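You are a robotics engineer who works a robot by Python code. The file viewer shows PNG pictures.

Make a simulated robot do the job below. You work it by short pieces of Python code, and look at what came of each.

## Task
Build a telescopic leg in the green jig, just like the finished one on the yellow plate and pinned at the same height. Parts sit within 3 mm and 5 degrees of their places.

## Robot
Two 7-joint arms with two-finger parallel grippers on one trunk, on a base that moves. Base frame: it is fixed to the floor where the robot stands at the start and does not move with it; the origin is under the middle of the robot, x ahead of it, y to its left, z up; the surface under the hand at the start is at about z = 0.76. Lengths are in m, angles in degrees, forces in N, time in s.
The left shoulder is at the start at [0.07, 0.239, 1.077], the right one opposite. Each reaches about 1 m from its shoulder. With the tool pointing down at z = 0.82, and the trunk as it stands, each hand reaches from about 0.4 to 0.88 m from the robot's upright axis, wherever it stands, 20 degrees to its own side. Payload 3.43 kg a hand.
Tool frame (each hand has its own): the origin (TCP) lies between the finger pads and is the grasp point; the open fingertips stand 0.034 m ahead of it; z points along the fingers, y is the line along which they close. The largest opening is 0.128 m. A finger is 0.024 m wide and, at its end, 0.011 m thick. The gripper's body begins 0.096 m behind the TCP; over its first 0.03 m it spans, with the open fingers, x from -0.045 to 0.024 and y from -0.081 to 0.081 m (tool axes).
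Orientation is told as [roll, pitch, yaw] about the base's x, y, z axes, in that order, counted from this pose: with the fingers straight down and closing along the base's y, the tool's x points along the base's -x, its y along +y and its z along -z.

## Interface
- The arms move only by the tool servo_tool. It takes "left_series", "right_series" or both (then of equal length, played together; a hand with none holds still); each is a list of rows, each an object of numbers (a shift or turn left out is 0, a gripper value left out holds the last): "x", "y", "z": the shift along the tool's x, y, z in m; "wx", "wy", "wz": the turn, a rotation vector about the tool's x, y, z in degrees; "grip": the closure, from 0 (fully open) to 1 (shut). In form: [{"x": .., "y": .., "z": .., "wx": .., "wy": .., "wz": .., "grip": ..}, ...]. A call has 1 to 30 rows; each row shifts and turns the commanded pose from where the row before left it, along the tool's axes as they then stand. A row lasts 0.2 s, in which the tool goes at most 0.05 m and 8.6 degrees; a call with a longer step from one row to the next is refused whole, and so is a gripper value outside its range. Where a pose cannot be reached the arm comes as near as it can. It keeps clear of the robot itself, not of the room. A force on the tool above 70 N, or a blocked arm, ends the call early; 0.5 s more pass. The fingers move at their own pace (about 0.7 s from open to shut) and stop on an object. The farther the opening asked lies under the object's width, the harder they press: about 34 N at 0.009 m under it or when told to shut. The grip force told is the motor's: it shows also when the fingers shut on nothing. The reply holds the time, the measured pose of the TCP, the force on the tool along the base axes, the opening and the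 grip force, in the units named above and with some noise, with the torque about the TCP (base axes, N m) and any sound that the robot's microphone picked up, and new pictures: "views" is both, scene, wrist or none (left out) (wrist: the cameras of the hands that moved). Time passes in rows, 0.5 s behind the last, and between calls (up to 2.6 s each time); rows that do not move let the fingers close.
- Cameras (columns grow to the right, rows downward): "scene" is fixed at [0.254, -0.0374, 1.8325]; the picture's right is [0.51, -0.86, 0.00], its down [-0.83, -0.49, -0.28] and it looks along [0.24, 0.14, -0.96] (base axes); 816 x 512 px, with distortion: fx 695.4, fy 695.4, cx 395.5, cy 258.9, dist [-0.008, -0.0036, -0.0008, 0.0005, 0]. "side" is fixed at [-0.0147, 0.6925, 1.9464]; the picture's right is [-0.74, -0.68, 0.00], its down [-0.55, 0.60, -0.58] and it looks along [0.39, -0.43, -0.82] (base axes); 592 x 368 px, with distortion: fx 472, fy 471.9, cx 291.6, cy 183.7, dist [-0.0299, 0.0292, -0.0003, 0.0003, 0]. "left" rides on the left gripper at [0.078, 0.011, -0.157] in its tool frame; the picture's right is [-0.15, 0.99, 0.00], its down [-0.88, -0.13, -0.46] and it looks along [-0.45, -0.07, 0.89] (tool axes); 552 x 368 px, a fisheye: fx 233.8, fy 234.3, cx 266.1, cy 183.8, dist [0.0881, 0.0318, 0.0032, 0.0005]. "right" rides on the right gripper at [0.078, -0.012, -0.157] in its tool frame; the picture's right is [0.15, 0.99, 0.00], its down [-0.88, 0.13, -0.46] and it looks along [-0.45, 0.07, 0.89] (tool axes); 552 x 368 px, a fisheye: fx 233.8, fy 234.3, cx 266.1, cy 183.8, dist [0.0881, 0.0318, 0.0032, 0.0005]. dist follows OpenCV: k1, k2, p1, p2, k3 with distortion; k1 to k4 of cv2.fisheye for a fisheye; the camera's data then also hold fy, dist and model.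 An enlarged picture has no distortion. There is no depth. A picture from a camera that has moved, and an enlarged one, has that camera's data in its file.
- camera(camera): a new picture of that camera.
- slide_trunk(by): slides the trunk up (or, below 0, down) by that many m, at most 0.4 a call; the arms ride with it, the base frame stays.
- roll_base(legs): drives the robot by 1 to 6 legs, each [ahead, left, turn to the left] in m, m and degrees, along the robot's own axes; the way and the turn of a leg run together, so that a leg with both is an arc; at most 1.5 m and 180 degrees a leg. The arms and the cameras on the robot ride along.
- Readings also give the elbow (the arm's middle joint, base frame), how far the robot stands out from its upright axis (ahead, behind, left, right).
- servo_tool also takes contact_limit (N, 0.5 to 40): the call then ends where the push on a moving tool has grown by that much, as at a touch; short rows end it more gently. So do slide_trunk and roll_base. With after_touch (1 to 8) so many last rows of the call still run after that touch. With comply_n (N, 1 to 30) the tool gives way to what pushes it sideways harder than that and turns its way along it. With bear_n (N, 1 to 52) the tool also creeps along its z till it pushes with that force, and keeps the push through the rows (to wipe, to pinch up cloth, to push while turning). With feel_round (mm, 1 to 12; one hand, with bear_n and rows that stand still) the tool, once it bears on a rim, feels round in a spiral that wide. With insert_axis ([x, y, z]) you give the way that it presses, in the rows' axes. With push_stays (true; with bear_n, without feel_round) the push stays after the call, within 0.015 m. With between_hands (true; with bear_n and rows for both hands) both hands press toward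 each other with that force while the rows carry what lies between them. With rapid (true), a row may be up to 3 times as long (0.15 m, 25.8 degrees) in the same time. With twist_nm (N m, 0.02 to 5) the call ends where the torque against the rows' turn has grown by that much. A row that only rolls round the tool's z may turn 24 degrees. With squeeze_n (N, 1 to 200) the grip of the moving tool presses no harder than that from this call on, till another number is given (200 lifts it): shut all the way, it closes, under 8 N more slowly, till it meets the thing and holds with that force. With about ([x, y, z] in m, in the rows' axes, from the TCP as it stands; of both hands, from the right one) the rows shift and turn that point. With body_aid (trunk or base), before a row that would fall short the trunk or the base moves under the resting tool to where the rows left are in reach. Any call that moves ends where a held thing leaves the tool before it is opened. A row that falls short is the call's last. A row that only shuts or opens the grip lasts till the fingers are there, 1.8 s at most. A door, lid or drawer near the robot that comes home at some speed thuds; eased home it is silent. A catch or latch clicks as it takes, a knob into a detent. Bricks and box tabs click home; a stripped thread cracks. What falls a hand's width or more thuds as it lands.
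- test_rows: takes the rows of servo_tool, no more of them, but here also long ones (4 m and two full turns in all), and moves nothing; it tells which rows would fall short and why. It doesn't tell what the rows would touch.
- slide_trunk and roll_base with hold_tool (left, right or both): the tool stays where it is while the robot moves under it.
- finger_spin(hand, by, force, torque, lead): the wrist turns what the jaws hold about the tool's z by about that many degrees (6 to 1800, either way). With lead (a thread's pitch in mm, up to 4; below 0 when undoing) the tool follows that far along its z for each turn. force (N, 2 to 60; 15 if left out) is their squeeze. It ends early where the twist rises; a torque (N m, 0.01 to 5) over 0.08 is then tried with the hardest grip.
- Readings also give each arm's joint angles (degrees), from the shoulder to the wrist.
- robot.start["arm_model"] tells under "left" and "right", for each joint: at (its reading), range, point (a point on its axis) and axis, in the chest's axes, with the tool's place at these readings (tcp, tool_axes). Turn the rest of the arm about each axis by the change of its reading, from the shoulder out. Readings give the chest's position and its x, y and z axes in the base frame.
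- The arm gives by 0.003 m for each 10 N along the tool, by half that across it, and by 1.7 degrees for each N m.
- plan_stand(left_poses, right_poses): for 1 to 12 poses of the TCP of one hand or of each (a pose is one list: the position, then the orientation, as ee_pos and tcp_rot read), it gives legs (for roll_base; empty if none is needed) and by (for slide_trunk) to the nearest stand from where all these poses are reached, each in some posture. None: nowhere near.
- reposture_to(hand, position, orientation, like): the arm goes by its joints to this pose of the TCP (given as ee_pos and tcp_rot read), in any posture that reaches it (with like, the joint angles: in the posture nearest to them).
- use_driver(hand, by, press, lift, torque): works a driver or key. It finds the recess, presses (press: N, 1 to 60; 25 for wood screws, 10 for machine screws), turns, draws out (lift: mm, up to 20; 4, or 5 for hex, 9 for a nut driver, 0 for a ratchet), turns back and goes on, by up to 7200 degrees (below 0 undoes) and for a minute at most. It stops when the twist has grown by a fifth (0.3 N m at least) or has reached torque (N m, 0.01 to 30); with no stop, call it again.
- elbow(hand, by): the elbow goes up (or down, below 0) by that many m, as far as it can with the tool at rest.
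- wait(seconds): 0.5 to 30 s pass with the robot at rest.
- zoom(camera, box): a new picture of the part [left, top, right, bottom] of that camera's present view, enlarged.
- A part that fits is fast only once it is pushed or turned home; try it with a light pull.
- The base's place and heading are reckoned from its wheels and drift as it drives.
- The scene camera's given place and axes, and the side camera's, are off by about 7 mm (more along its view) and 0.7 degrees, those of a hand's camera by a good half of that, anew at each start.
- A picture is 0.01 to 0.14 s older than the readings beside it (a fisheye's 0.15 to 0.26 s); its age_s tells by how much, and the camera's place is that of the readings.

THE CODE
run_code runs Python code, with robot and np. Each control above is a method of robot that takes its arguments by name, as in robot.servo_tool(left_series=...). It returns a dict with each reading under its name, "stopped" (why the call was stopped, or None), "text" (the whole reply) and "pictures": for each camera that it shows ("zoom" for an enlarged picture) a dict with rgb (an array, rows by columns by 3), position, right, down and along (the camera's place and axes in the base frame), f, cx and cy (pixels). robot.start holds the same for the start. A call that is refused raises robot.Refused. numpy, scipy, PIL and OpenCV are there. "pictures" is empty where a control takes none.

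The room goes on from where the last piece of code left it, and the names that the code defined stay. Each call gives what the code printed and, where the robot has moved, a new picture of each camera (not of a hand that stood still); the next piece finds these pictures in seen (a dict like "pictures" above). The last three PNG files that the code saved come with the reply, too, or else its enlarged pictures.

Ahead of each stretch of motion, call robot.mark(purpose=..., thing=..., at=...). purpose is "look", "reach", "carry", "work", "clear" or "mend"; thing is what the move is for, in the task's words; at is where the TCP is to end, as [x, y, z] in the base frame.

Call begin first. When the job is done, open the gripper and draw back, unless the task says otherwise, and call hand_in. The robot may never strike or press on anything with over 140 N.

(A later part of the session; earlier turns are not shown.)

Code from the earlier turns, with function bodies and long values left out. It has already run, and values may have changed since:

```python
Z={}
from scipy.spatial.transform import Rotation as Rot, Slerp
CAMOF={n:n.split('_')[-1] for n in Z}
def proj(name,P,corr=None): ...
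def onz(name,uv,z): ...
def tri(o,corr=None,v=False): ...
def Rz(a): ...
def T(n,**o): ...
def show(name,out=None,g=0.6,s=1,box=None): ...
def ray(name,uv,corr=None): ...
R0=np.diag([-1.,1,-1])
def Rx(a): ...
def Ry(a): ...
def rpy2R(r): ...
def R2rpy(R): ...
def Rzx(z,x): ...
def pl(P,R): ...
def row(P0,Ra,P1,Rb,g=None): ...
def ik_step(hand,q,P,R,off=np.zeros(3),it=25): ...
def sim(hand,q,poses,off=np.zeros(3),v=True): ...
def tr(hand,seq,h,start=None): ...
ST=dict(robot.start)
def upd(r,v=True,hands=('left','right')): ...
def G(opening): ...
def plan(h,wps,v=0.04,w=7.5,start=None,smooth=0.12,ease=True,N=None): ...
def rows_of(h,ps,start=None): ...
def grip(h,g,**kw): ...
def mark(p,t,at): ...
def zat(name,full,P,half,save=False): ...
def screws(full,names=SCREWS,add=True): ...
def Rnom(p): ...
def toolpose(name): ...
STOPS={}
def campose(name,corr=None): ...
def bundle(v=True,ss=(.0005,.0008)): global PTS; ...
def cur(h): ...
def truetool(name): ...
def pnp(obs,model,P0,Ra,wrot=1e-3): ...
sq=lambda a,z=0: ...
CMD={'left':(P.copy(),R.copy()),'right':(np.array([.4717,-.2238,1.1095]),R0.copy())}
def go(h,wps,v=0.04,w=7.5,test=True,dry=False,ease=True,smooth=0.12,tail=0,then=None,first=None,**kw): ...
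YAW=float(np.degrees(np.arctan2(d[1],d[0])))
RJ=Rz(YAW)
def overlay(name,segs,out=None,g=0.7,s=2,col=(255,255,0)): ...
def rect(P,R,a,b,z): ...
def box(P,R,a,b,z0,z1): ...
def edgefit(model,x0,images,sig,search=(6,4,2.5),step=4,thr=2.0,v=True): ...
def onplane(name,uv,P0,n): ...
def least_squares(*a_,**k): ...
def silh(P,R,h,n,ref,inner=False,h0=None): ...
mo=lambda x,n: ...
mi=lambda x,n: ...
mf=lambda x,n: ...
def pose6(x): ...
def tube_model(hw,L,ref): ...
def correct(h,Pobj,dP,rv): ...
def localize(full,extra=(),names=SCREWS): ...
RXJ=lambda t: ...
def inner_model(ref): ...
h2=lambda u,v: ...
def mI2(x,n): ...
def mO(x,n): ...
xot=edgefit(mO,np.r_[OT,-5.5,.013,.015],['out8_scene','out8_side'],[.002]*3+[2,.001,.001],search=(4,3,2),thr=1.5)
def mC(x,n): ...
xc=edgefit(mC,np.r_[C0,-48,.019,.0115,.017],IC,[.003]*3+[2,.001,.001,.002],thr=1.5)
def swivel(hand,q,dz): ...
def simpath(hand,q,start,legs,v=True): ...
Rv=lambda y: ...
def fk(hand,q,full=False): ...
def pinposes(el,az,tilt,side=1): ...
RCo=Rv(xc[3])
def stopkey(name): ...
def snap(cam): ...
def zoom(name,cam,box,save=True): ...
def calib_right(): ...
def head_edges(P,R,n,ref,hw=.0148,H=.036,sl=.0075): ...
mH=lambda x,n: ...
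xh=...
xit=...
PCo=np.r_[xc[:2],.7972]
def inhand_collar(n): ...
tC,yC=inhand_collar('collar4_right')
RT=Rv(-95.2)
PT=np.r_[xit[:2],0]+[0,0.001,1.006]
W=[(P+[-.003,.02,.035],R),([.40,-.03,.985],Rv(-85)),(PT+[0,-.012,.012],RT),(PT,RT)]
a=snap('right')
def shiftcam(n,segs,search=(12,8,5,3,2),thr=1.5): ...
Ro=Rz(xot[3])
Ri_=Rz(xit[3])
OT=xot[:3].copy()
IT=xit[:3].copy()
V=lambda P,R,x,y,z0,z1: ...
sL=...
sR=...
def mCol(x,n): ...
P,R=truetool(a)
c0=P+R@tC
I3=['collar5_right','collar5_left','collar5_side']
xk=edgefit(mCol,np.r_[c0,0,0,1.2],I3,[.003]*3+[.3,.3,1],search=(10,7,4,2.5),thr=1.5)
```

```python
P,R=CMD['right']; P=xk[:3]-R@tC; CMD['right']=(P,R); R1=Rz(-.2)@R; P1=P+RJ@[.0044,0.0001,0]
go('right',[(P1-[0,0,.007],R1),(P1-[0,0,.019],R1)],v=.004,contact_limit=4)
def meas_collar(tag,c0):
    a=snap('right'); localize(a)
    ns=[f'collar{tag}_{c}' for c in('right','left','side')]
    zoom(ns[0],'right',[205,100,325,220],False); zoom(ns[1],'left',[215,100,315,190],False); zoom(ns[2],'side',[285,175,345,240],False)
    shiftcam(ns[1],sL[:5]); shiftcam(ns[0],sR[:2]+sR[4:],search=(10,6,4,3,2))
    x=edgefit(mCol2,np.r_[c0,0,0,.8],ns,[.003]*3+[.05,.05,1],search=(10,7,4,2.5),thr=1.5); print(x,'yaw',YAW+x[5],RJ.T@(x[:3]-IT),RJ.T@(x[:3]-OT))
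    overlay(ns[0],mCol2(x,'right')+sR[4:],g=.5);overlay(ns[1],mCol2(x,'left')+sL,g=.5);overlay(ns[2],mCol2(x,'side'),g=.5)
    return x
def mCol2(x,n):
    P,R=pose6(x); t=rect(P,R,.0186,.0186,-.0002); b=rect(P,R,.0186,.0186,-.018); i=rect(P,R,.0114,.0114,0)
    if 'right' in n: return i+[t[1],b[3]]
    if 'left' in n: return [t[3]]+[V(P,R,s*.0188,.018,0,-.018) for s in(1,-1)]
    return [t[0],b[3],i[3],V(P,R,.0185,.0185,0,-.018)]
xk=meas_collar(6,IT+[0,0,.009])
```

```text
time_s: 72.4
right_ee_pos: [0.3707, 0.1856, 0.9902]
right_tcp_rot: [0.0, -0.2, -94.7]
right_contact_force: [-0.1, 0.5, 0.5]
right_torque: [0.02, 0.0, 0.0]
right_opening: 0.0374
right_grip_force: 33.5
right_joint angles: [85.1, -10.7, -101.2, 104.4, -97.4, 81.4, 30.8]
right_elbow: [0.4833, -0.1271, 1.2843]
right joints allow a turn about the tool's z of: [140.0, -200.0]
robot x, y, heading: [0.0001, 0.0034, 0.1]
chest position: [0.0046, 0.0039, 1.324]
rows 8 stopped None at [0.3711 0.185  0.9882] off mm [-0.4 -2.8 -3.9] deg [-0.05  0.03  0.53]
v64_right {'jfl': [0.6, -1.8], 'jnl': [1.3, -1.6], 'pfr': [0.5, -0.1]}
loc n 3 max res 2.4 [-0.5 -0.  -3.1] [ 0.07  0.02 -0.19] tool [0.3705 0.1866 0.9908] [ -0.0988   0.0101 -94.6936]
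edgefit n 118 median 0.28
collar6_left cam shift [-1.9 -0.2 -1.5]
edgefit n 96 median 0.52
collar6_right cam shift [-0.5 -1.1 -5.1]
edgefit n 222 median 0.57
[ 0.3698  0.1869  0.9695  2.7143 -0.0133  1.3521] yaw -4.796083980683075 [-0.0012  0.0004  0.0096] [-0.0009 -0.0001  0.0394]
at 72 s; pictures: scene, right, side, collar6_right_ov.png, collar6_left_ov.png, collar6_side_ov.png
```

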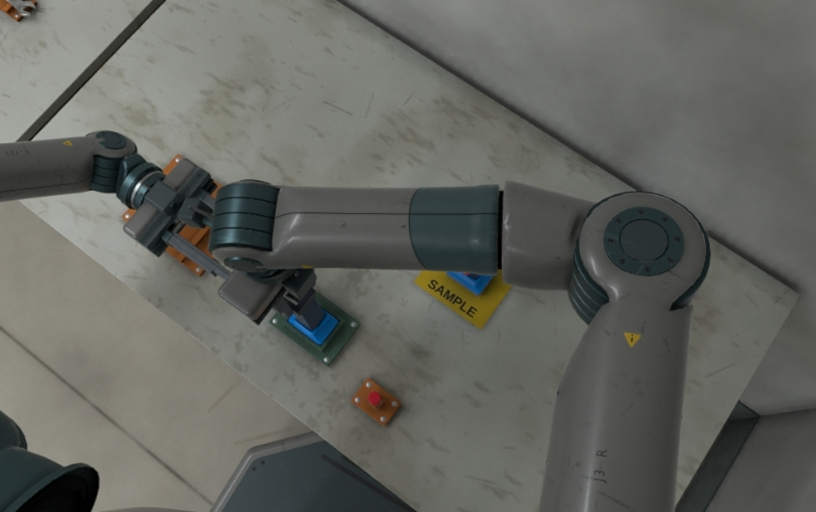

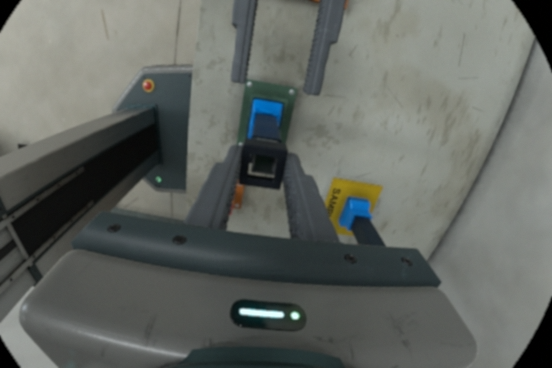

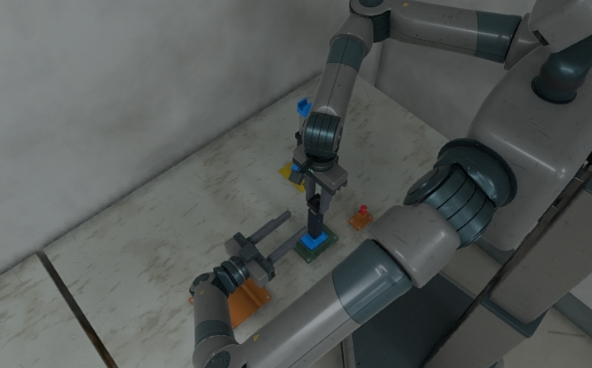

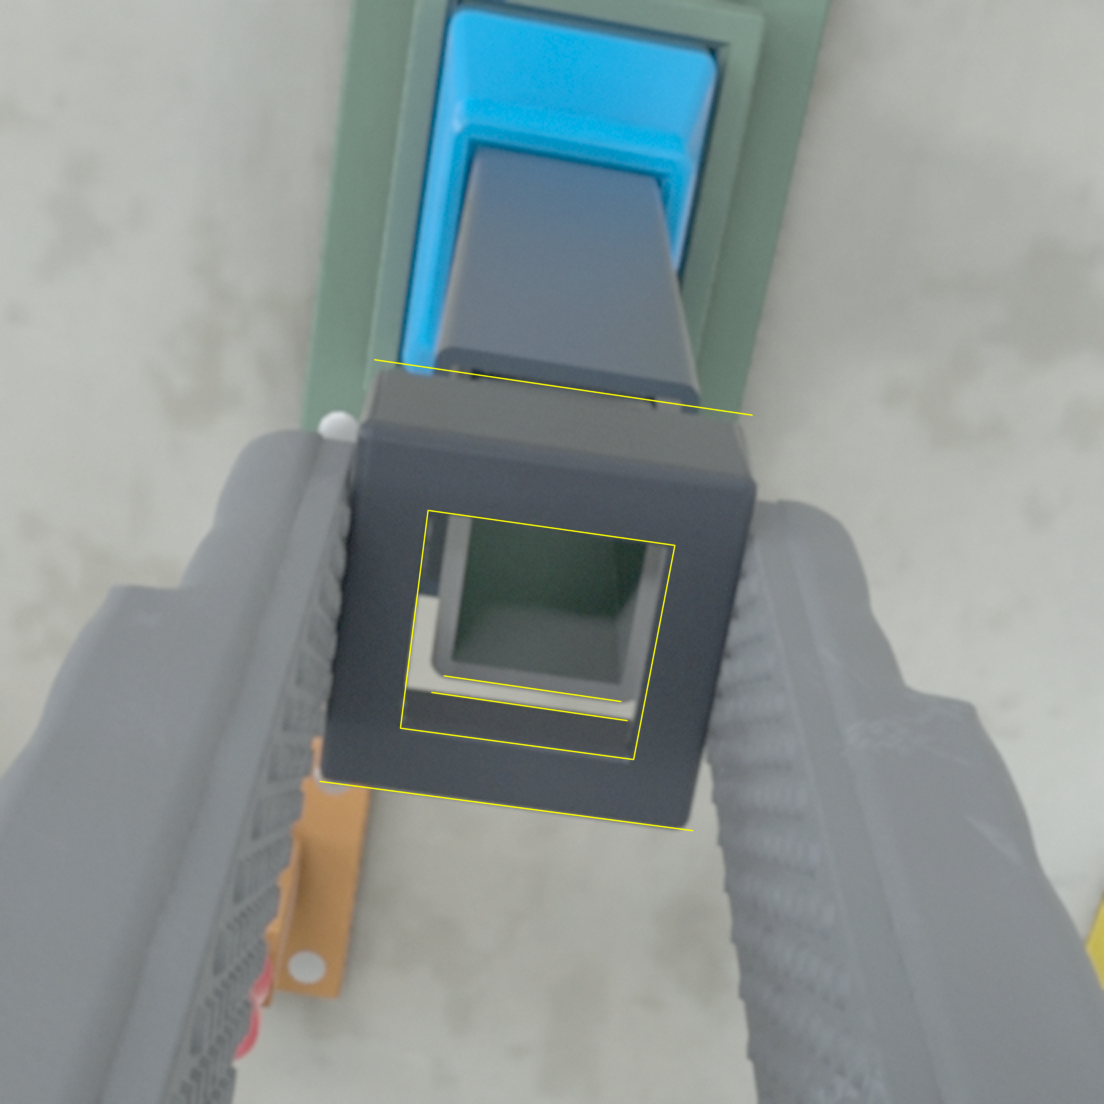

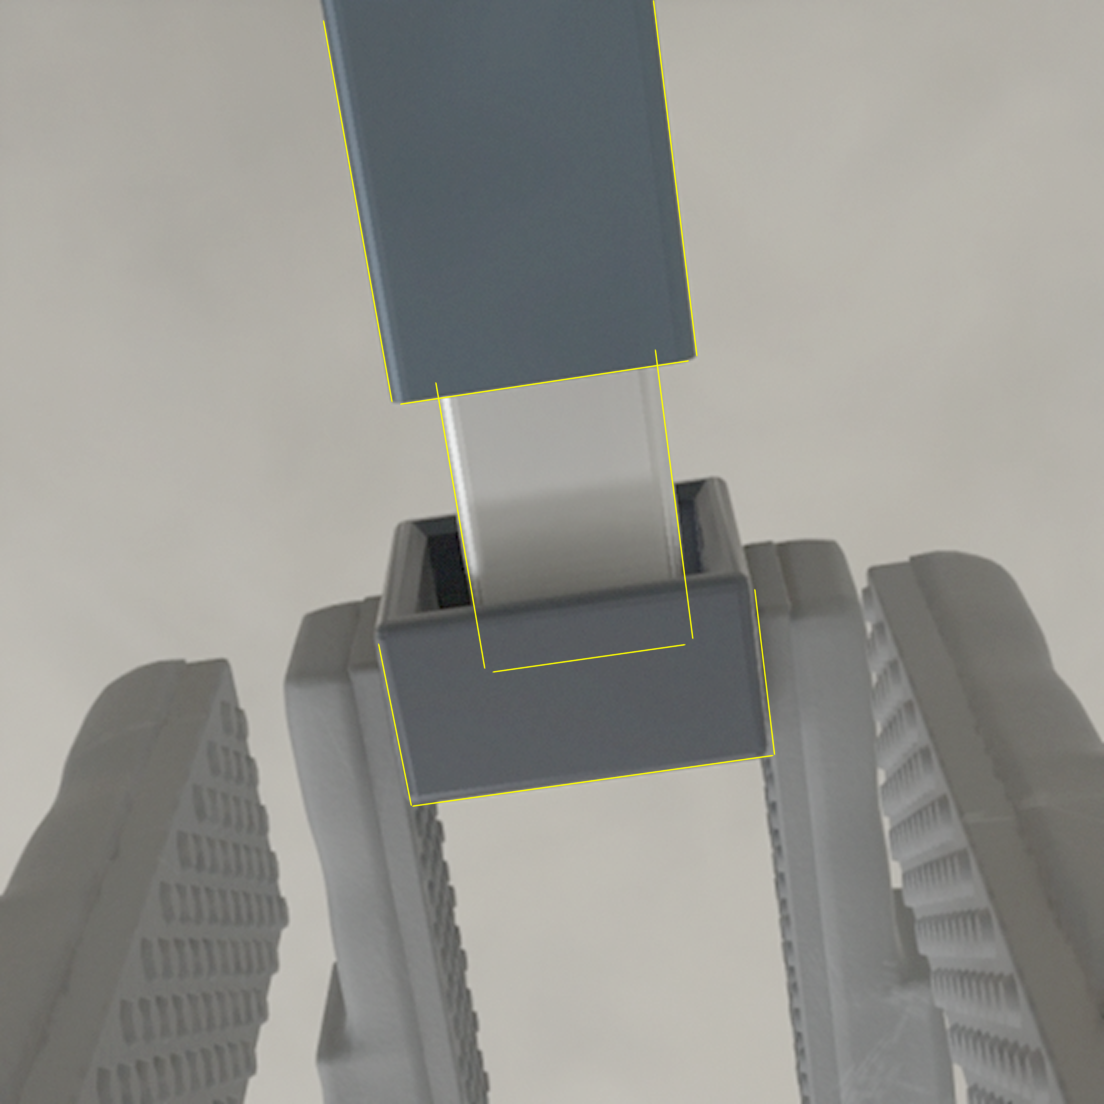

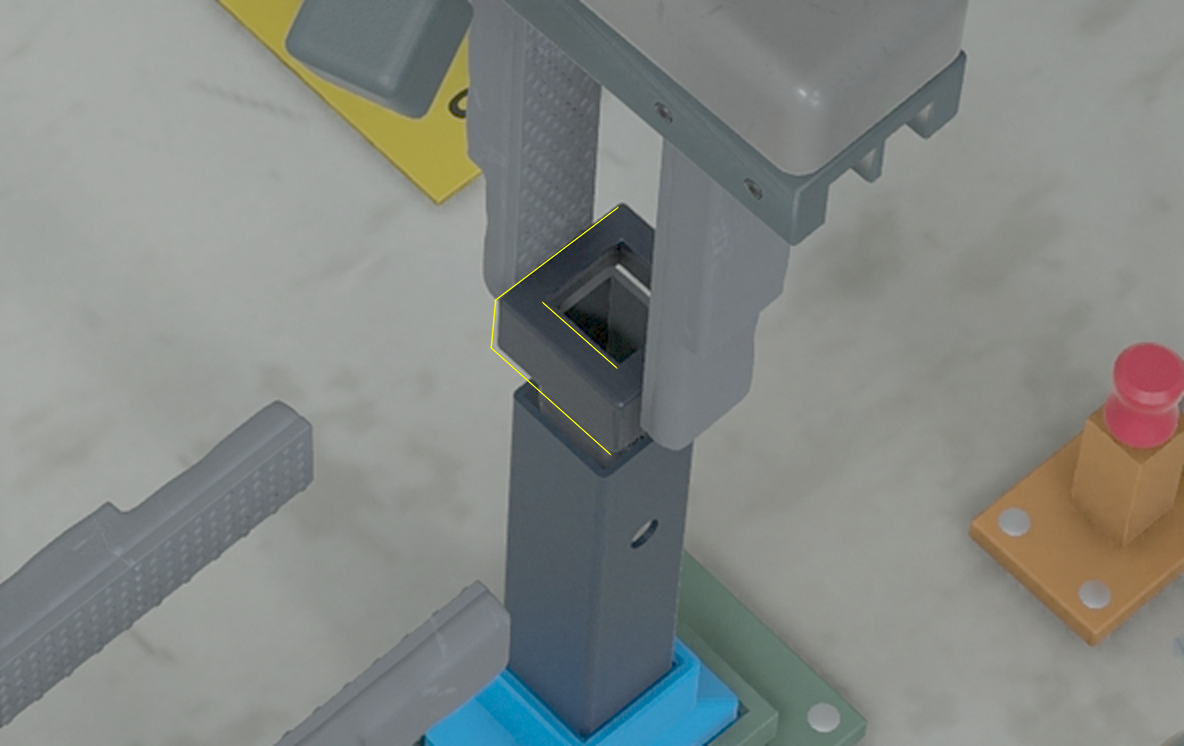

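```python
kR=stopkey('collar6_right'); aR=[n for n in Z if n.startswith('v') and CAMOF[n]=='right'][-1]
P,R=localize(aR,extra=[('collar6_right',IT+Ri_@[-.009,-.009,0],h2(452,660)),('collar6_right',IT+Ri_@[.009,-.009,0],h2(618,684))],names=['jfl','pfr'])
M={**{'i'+k:v for k,v in sq(.0114).items()},**{'t'+k:v for k,v in sq(.0185).items()},**{'b'+k:v for k,v in sq(.0186,-.018).items()}}
ob=[('collar6_right',k,h2(*u)) for k,u in dict(inl=(428,512),ifl=(665,545),ifr=(625,756),inr=(400,726)).items()]
ob+=[('collar6_left',k,h2(*u)) for k,u in dict(bnl=(379,640),bfl=(749,586),tnl=(411,803),tfl=(771,752)).items()]
ob+=[('collar6_side',k,h2(*u)) for k,u in dict(tfl=(499,300),bfl=(497,346),tfr=(622,203)).items()]
Pk,Rk,e=pnp(ob,M,IT+[0,0,.009],Rz(-5.2),np.array([3000,3000,0])); print(RJ.T@(Pk-IT),RJ.T@(Pk-OT),Rot.from_matrix(Rk).as_euler('xyz',degrees=True),e)
print(RJ.T@(np.mean([onz('collar6_right',o[2],Pk[2]) for o in ob[:4]],0)-IT), R.T@(Pk-P))
```

```text
v64_right {'jfl': [-1.3, -0.6], 'pfr': [-0.0, 2.2]}
loc n 4 max res 2.7 [-2.1  0.8 -3.4] [ 0.15  0.23 -0.05] tool [0.3696 0.1862 0.9913] [  0.1382   0.1266 -94.7207]
[-0.0015 -0.0007  0.0104] [-0.0013 -0.0012  0.0403] [ 0.0011  0.0017 -4.9955] [-0.  -1.6  1.3 -0.7  1.2  0.6 -0.2 -0.1 -0.5 -0.7 -0.2 -0.1 -0.3 -0.2 -1.9  0.7  0.7 -1.4  0.5 -2.   0.9 -1.4  0.1  0.1  0. ]
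[-0.0016 -0.0008  0.0104] [-0.0005 -0.0004  0.0209]
at 72 s; pictures: screws.png
```

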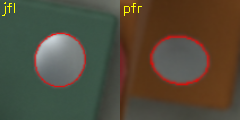

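```python
Rc_=CMD['right'][1]; CMD['right']=(P,Rc_); R1=Rz(-.25)@Rc_; P1=P+RJ@[.0015,.0009,0]; tC=R.T@(Pk-P)
go('right',[(P1-[0,0,.002],R1),(P1-[0,0,.020],R1)],v=.002,contact_limit=5,smooth=.05)
def pics(tag,cams=('right','left','side')):
    B={'right':[205,100,325,220],'left':[215,85,315,185],'side':[285,175,345,240],'scene':[262,255,347,340]}
    for c in cams: zoom(f'{tag}_{c}',c,B[c],False); show(f'{tag}_{c}',g=.5,s=2)
pics('collar7')
```

```text
time_s: 74.6
right_ee_pos: [0.3717, 0.1876, 0.9822]
right_tcp_rot: [0.0, -0.3, -95.2]
right_contact_force: [-0.6, -0.4, 0.7]
right_torque: [-0.03, 0.02, 0.02]
right_opening: 0.0374
right_grip_force: 33.8
right_joint angles: [84.5, -10.9, -101.8, 103.5, -97.9, 81.0, 30.7]
right_elbow: [0.4837, -0.1257, 1.2789]
right joints allow a turn about the tool's z of: [150.0, -200.0]
robot x, y, heading: [0.0001, 0.0034, 0.1]
chest position: [0.0046, 0.004, 1.3239]
stopped in row 8 (right hand): the force on the tool changed by as much as was asked; the commanded pose now lies on the row's line, as far along as the tool got
rows 13 stopped stopped in row 8 (right hand): the force on the tool changed by as much as was asked; the commanded pose now lies on the row's line, as far along as the tool got at [0.3724 0.187  0.981 ] off mm [1.2 0.1 9.7] deg [-0.22  0.14  0.31]
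at 75 s; pictures: scene, right, side, collar7_right.png, collar7_left.png, collar7_side.png
```

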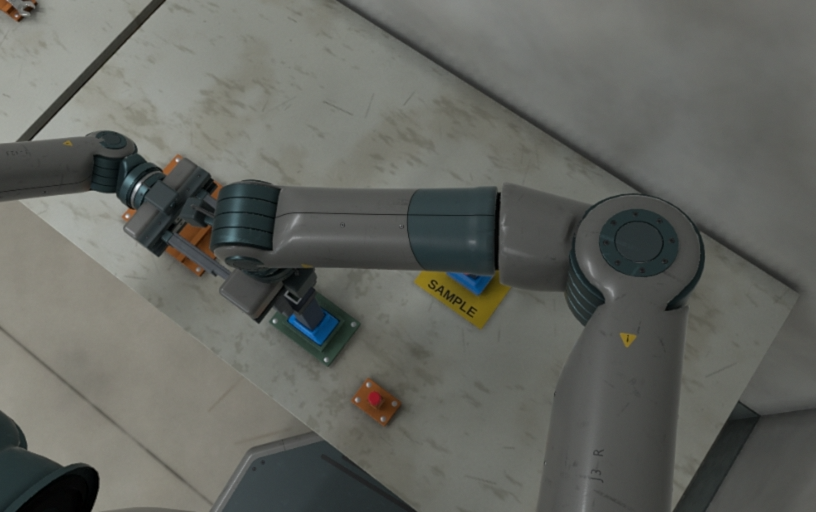

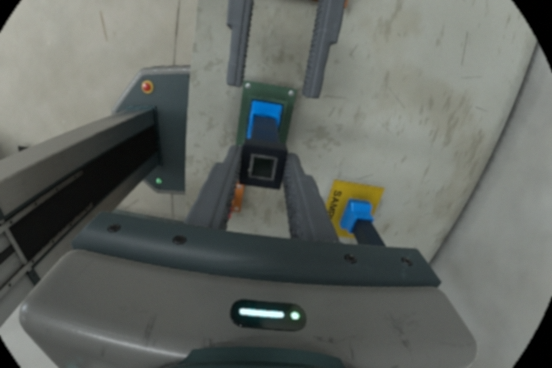

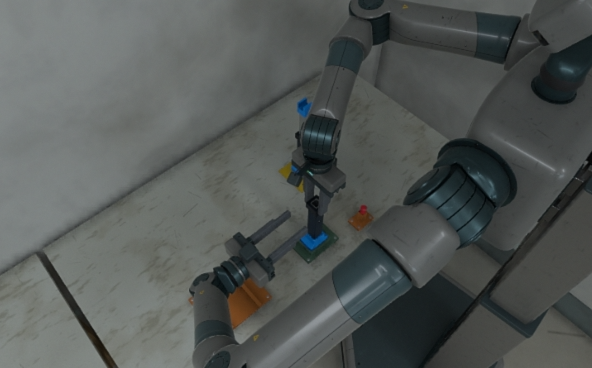

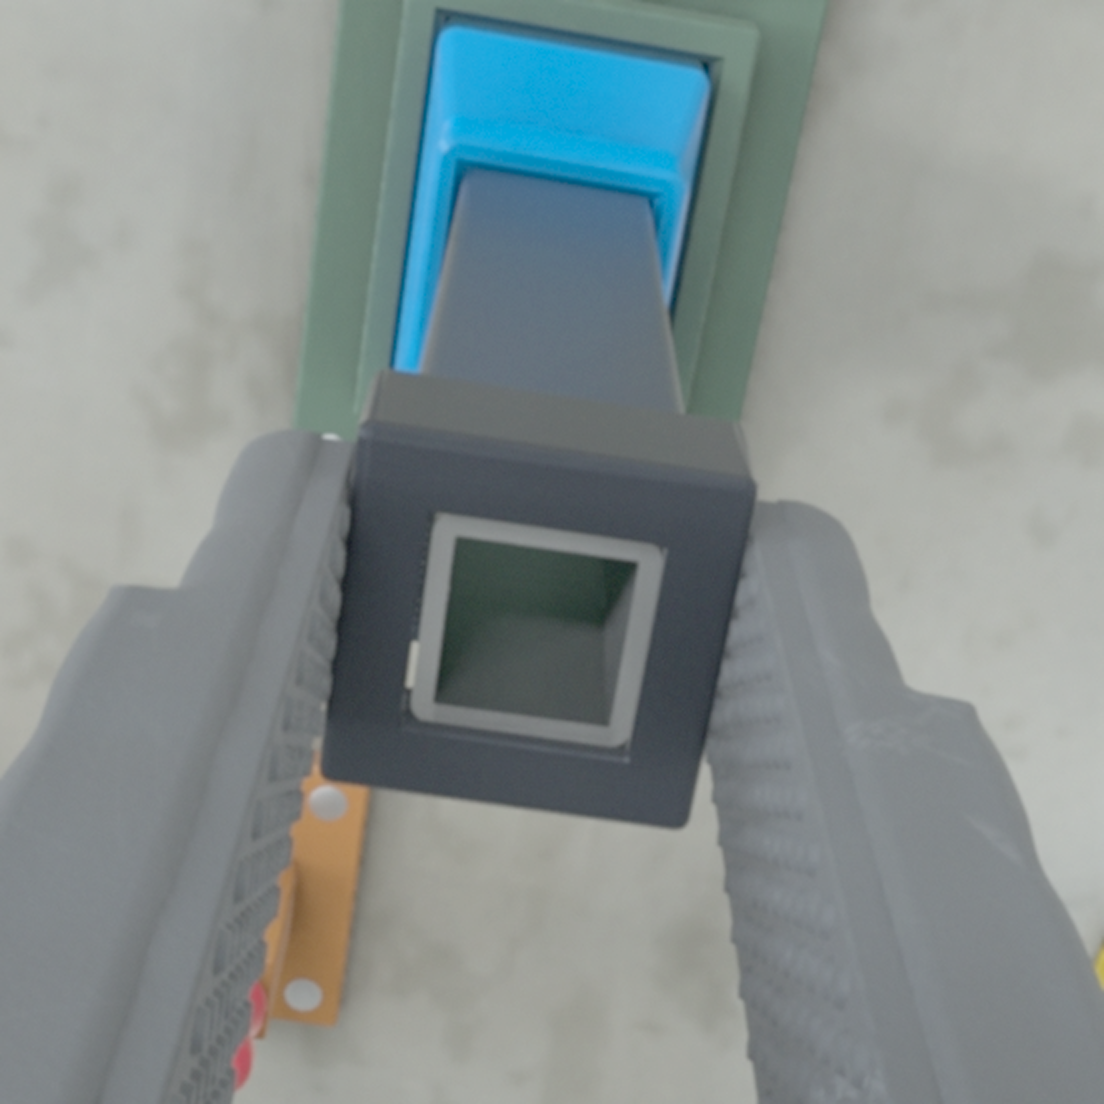

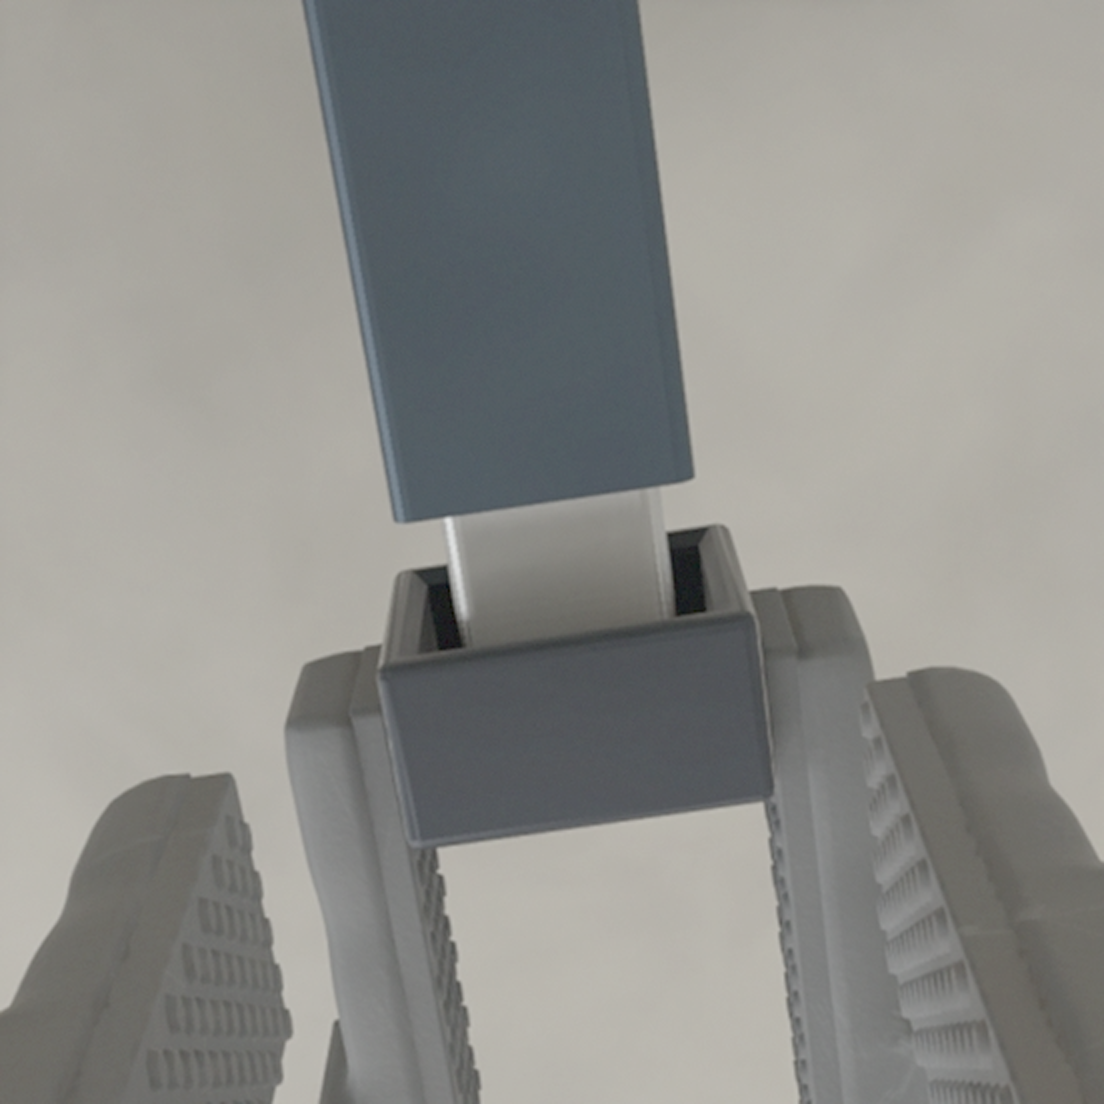

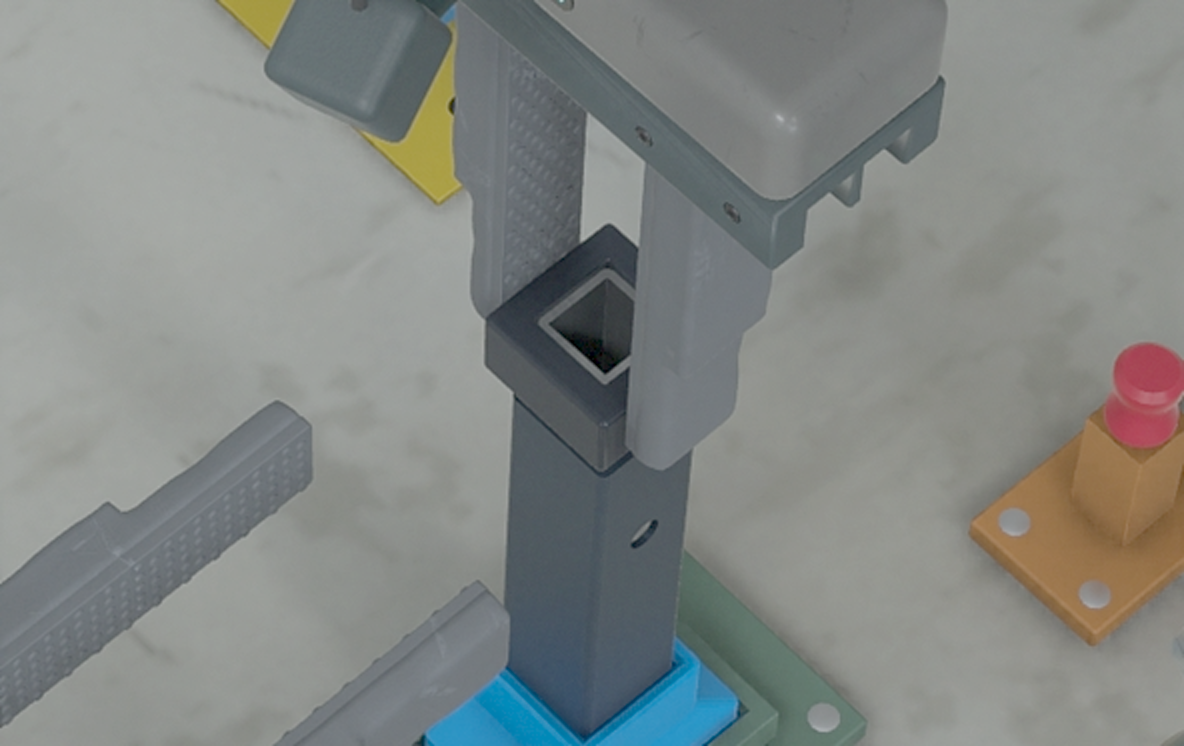

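```python
P,R=CMD['right']; P1=P+RJ@[.0002,.0002,0]
mark('work','black collar',P1-[0,0,.025])
go('right',[(P1-[0,0,.005],R),(P1-[0,0,.035],R)],v=.002,contact_limit=20,smooth=.05)
pics('collar8')
```

```text
time_s: 78.9
right_ee_pos: [0.3718, 0.187, 0.9539]
right_tcp_rot: [-0.1, -0.1, -95.0]
right_contact_force: [-0.8, -2.2, 17.4]
right_torque: [-0.14, 0.12, -0.01]
right_opening: 0.0374
right_grip_force: 33.9
right_joint angles: [82.0, -10.9, -104.3, 102.1, -100.7, 79.3, 30.1]
right_elbow: [0.4803, -0.1283, 1.2596]
right joints allow a turn about the tool's z of: [160.0, -200.0]
robot x, y, heading: [0.0001, 0.0034, 0.1]
chest position: [0.0019, 0.0025, 1.3252]
heard: snap
rows 20 stopped None at [0.3735 0.1863 0.9534] off mm [ 2.3 -2.   4.3] deg [ 0.28 -0.09  0.59]
at 79 s; pictures: scene, right, left, side, collar8_right.png, collar8_left.png, collar8_side.png
```

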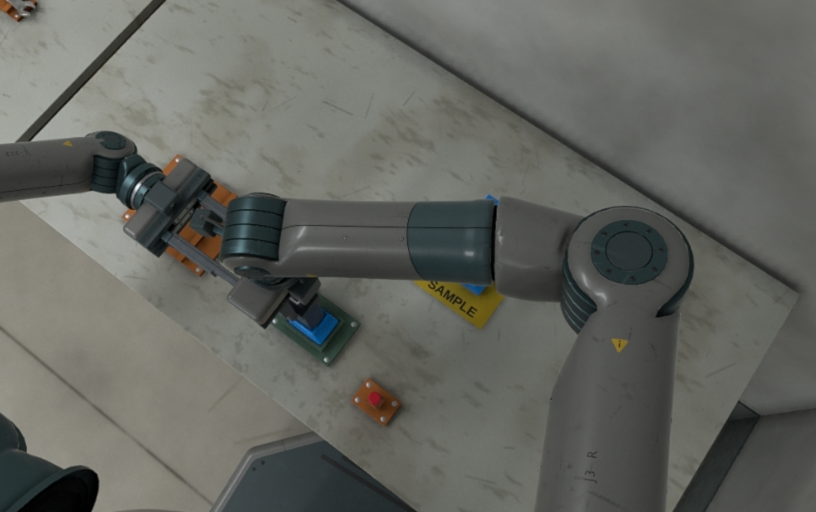

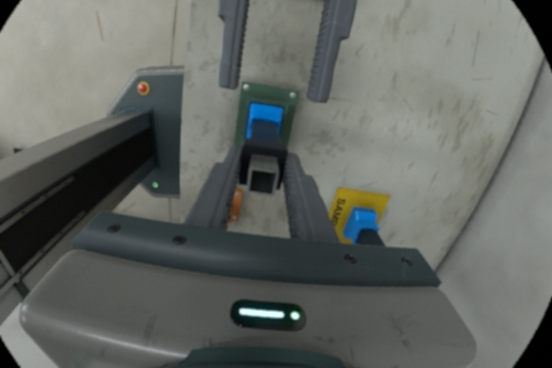

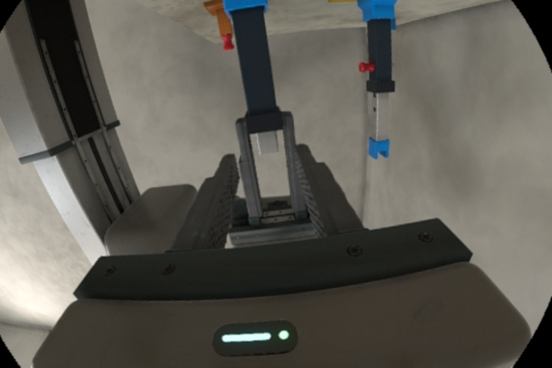

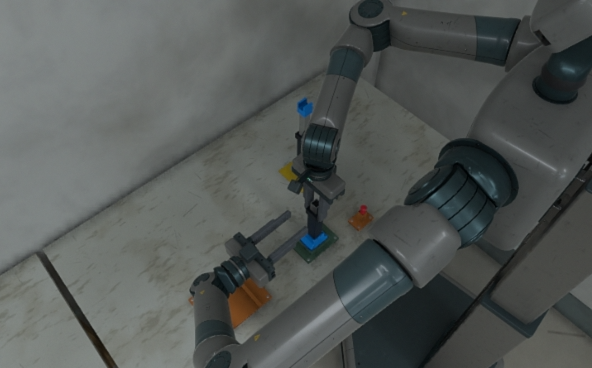

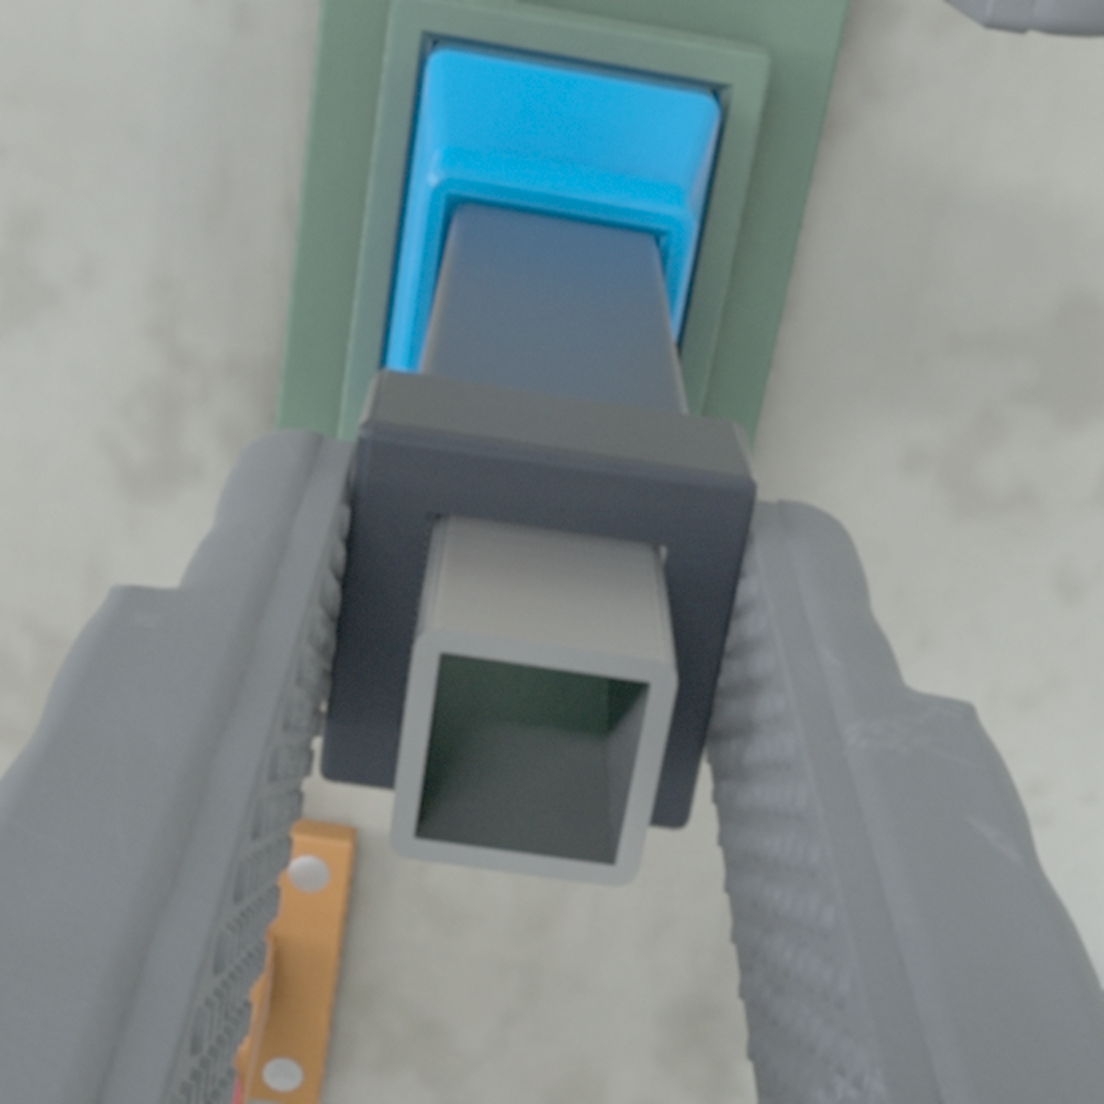

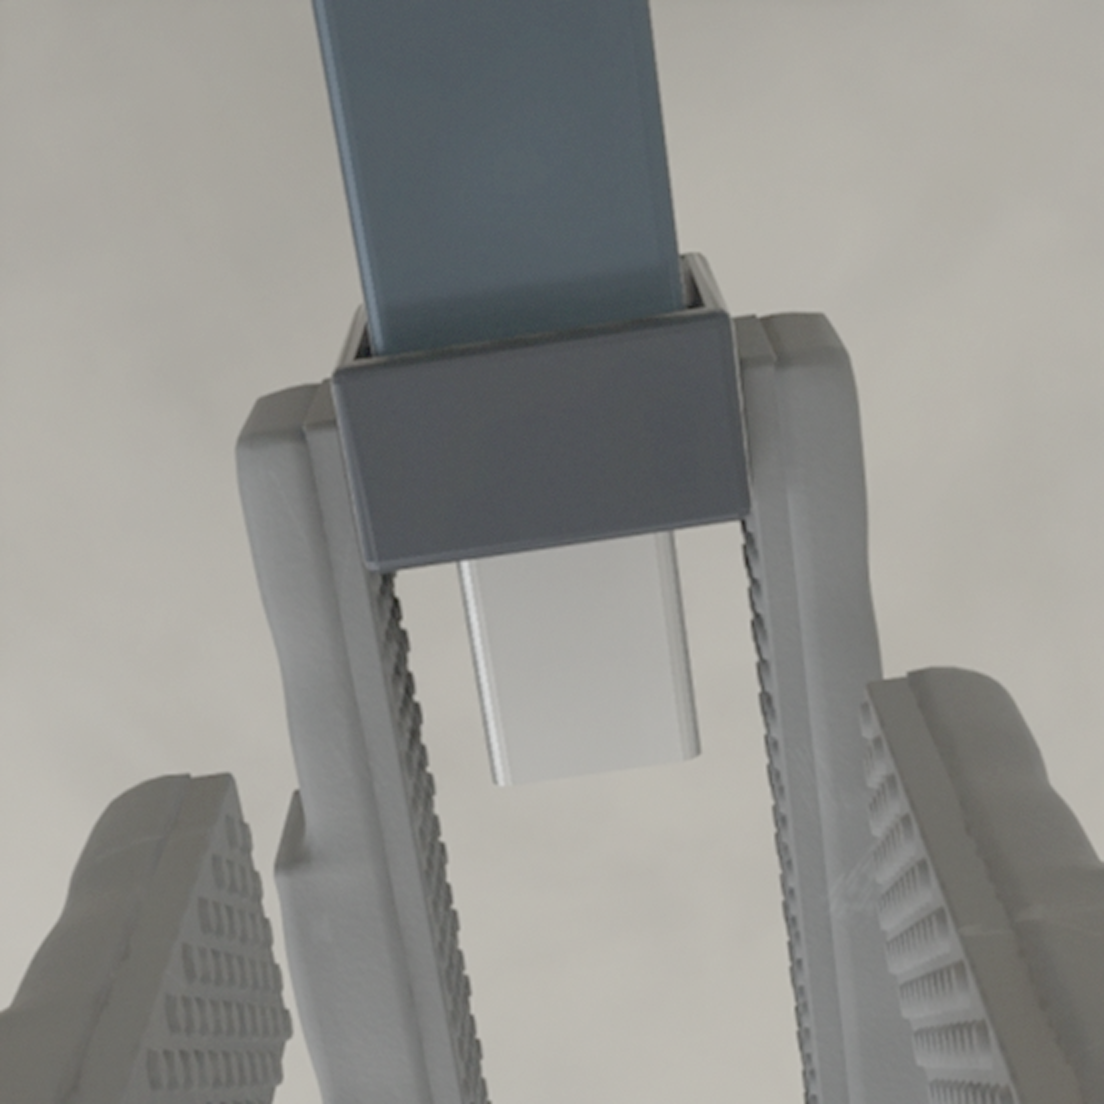

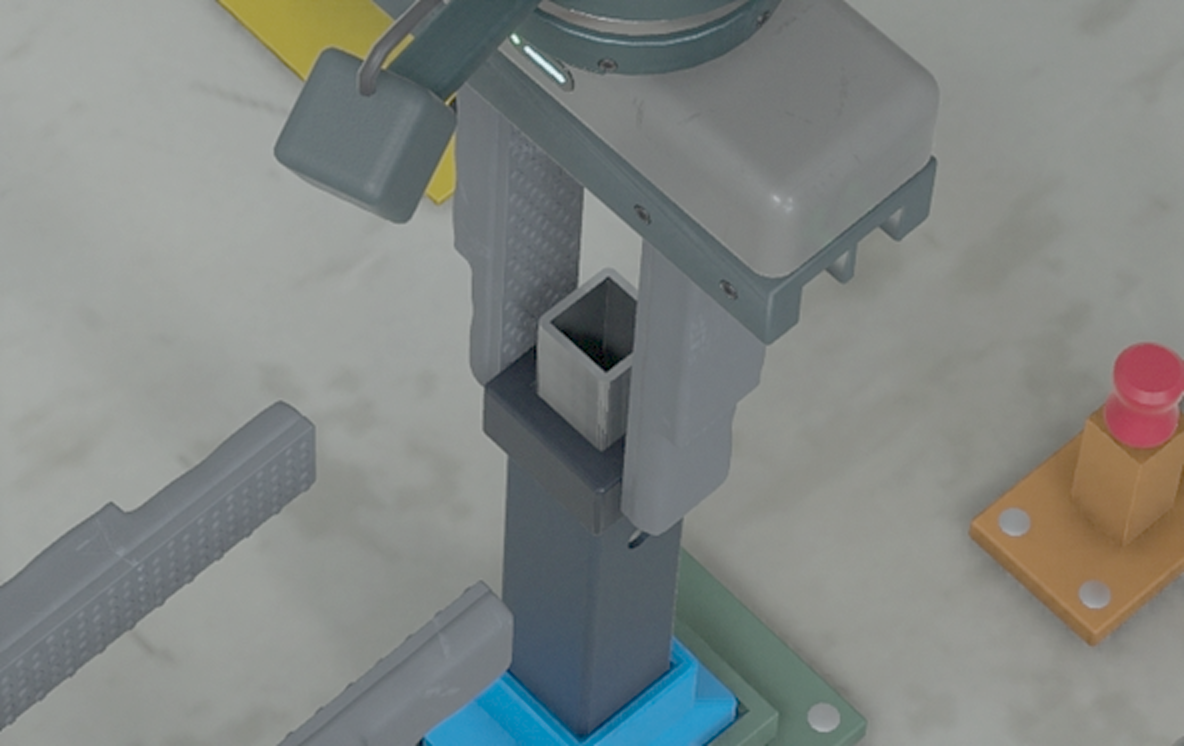

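```python
P,R=CMD['right']; Pseat=P+[0,0,.007]
mark('work','black collar',Pseat+[0,0,.005])
go('right',[(Pseat+[0,0,.005],R)],v=.004,tail=2)
pics('collar9',('left',))
```

```text
time_s: 80.4
right_ee_pos: [0.3723, 0.1867, 0.9573]
right_tcp_rot: [0.2, 0.0, -95.1]
right_contact_force: [-0.6, 0.8, -5.0]
right_mean force: [-0.19, 0.01, -5.59]
right_torque: [0.02, 0.03, -0.03]
right_opening: 0.0374
right_grip_force: 33.5
right_joint angles: [82.4, -10.8, -103.9, 102.8, -100.5, 79.5, 30.6]
right_elbow: [0.4784, -0.1264, 1.2615]
right joints allow a turn about the tool's z of: [150.0, -200.0]
robot x, y, heading: [0.0001, 0.0034, 0.1]
chest position: [0.0039, 0.004, 1.325]
rows 7 stopped None at [0.3743 0.1858 0.9567] off mm [ 3.1 -2.5 -4.4] deg [ 0.17 -0.24  0.54]
at 80 s; pictures: scene, right, left, side, collar9_left.png
```

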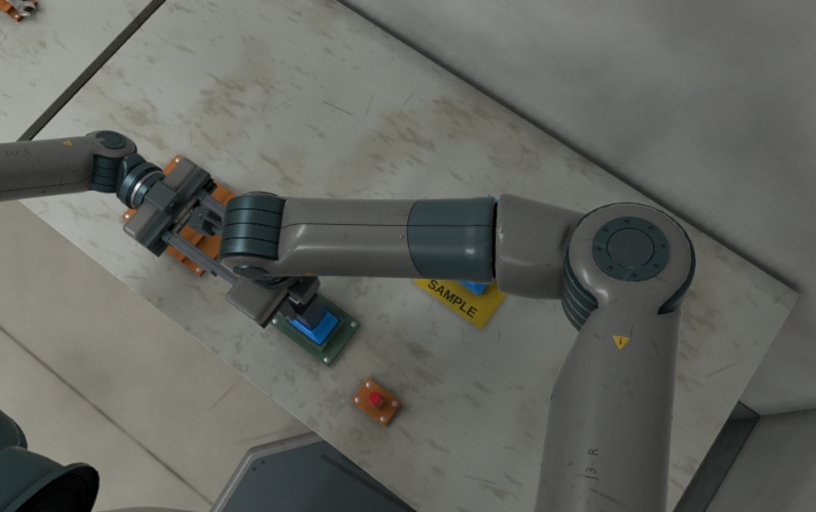

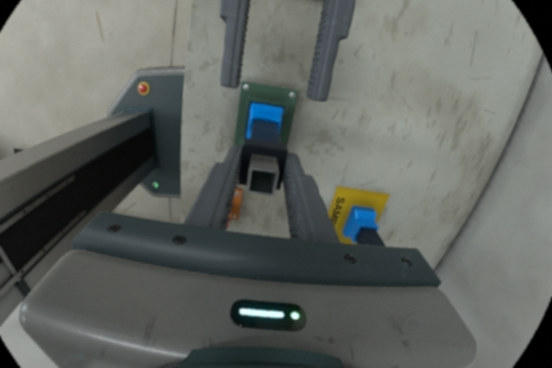

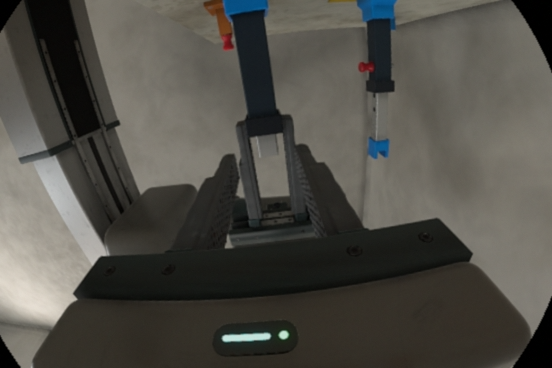

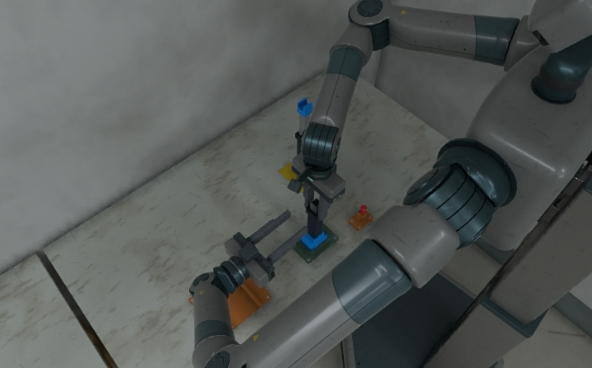

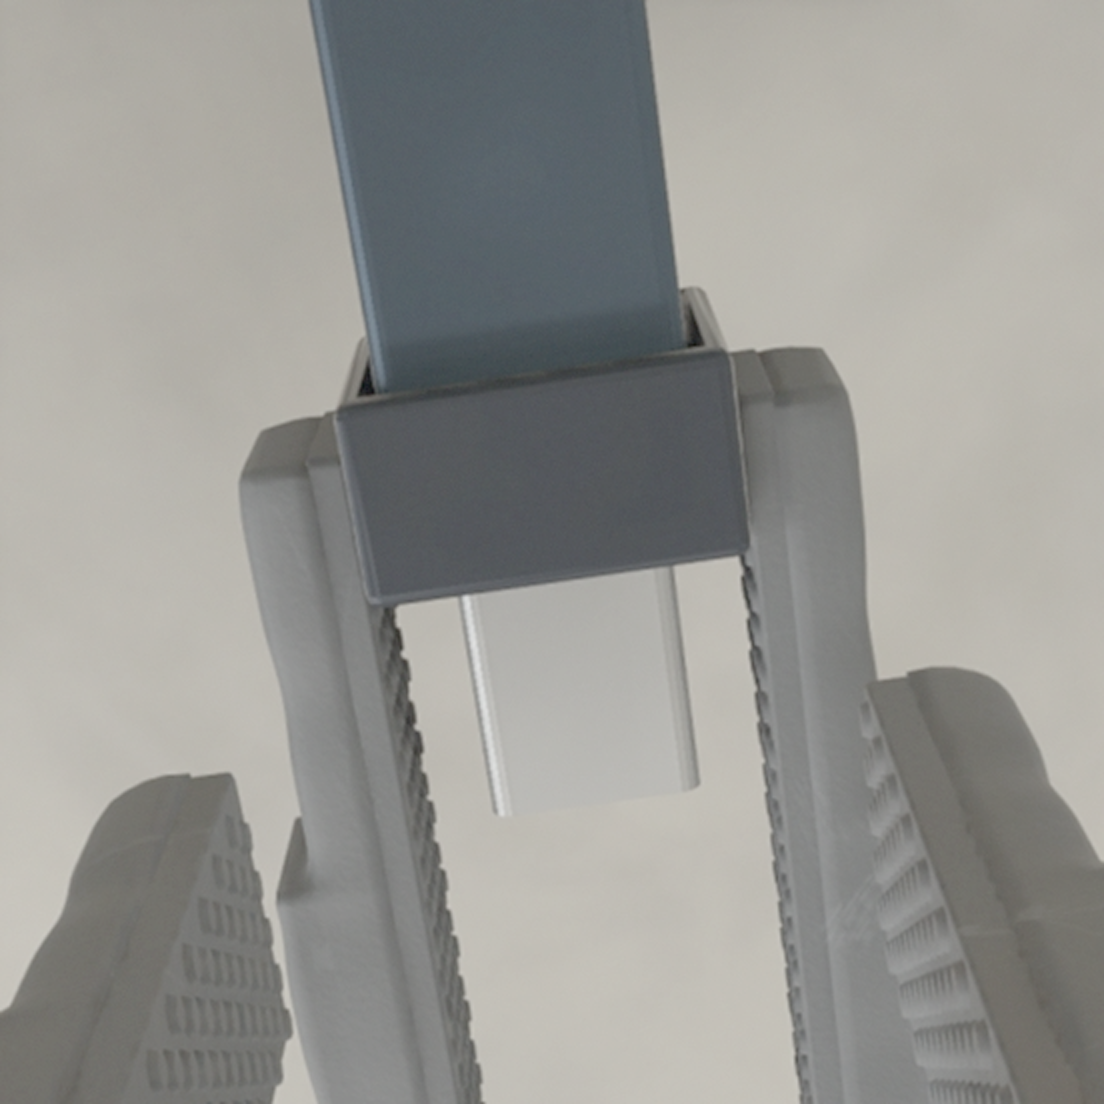

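```python
P,R=CMD['right']; P=P-[0,0,.0055]
mark('carry','black collar',P)
go('right',[(P,R)],v=.003,then=G(.058))
CMD['right']=(np.array([.3710,.1872,.9548]),Rv(-95.1)); P,R=CMD['right']
PH=np.r_[xh[:2],.806]; RH=Rv(xh[3])
W=[(P+[0,-.01,.05],R),([.41,-.10,.975],Rv(-75)),(PH+[-.02,.005,.06],RH),(PH+[0,0,.038],RH)]
simpath('right',ST['right_joint angles'],CMD['right'],[('head',W)])
mark('reach','blue fork head',PH)
go('right',W)
a=snap('right'); zoom('head4_right','right',[205,100,325,220]); zoom('head4_side','side',[298,62,358,127],False); zoom('head4_scene','scene',[625,243,710,328],False)
zoom('in9_scene','scene',[262,265,347,345]); zoom('in9_side','side',[285,185,345,250]); zoom('in9_left','left',[215,85,315,185],False)
```

```text
time_s: 81.7
right_ee_pos: [0.375, 0.186, 0.9542]
right_tcp_rot: [-0.1, 0.0, -95.0]
right_contact_force: [0.5, 0.3, -0.1]
right_torque: [0.01, 0.0, -0.03]
right_opening: 0.0581
right_grip_force: 0.0
right_joint angles: [82.1, -10.7, -104.2, 102.3, -100.6, 79.3, 30.1]
right_elbow: [0.4803, -0.1299, 1.2583]
right joints allow a turn about the tool's z of: [150.0, -200.0]
robot x, y, heading: [0.0001, 0.0034, 0.1]
chest position: [0.0034, 0.0037, 1.3251]
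rows 5 stopped None at [0.3743 0.1855 0.9539] off mm [ 3.1 -2.9 -1.8] deg [ 0.26 -0.01  0.72]
   head [  79.   29. -112.   67.  -88.   61. -108.] err 0.0002 wall 0.205 elbow [ 0.45 -0.42  1.24]
time_s: 86.5
right_ee_pos: [0.6973, -0.2591, 0.8446]
right_tcp_rot: [-0.1, -0.2, -32.6]
right_contact_force: [0.0, -0.2, -0.1]
right_torque: [0.02, -0.01, -0.03]
right_opening: 0.0581
right_grip_force: 0.0
right_joint angles: [79.4, 30.3, -111.5, 69.5, -89.6, 61.5, -106.5]
right_elbow: [0.4448, -0.4286, 1.2454]
right joints allow a turn about the tool's z of: [280.0, -60.0]
robot x, y, heading: [0.0001, 0.0034, 0.1]
chest position: [0.0057, 0.001, 1.3252]
rows 20 stopped None at [ 0.6975 -0.2578  0.8436] off mm [ 0.3  0.9 -0.4] deg [ 0.08 -0.04 -0.03]
at 87 s; pictures: scene, right, side, head4_right.png, in9_scene.png, in9_side.png
```

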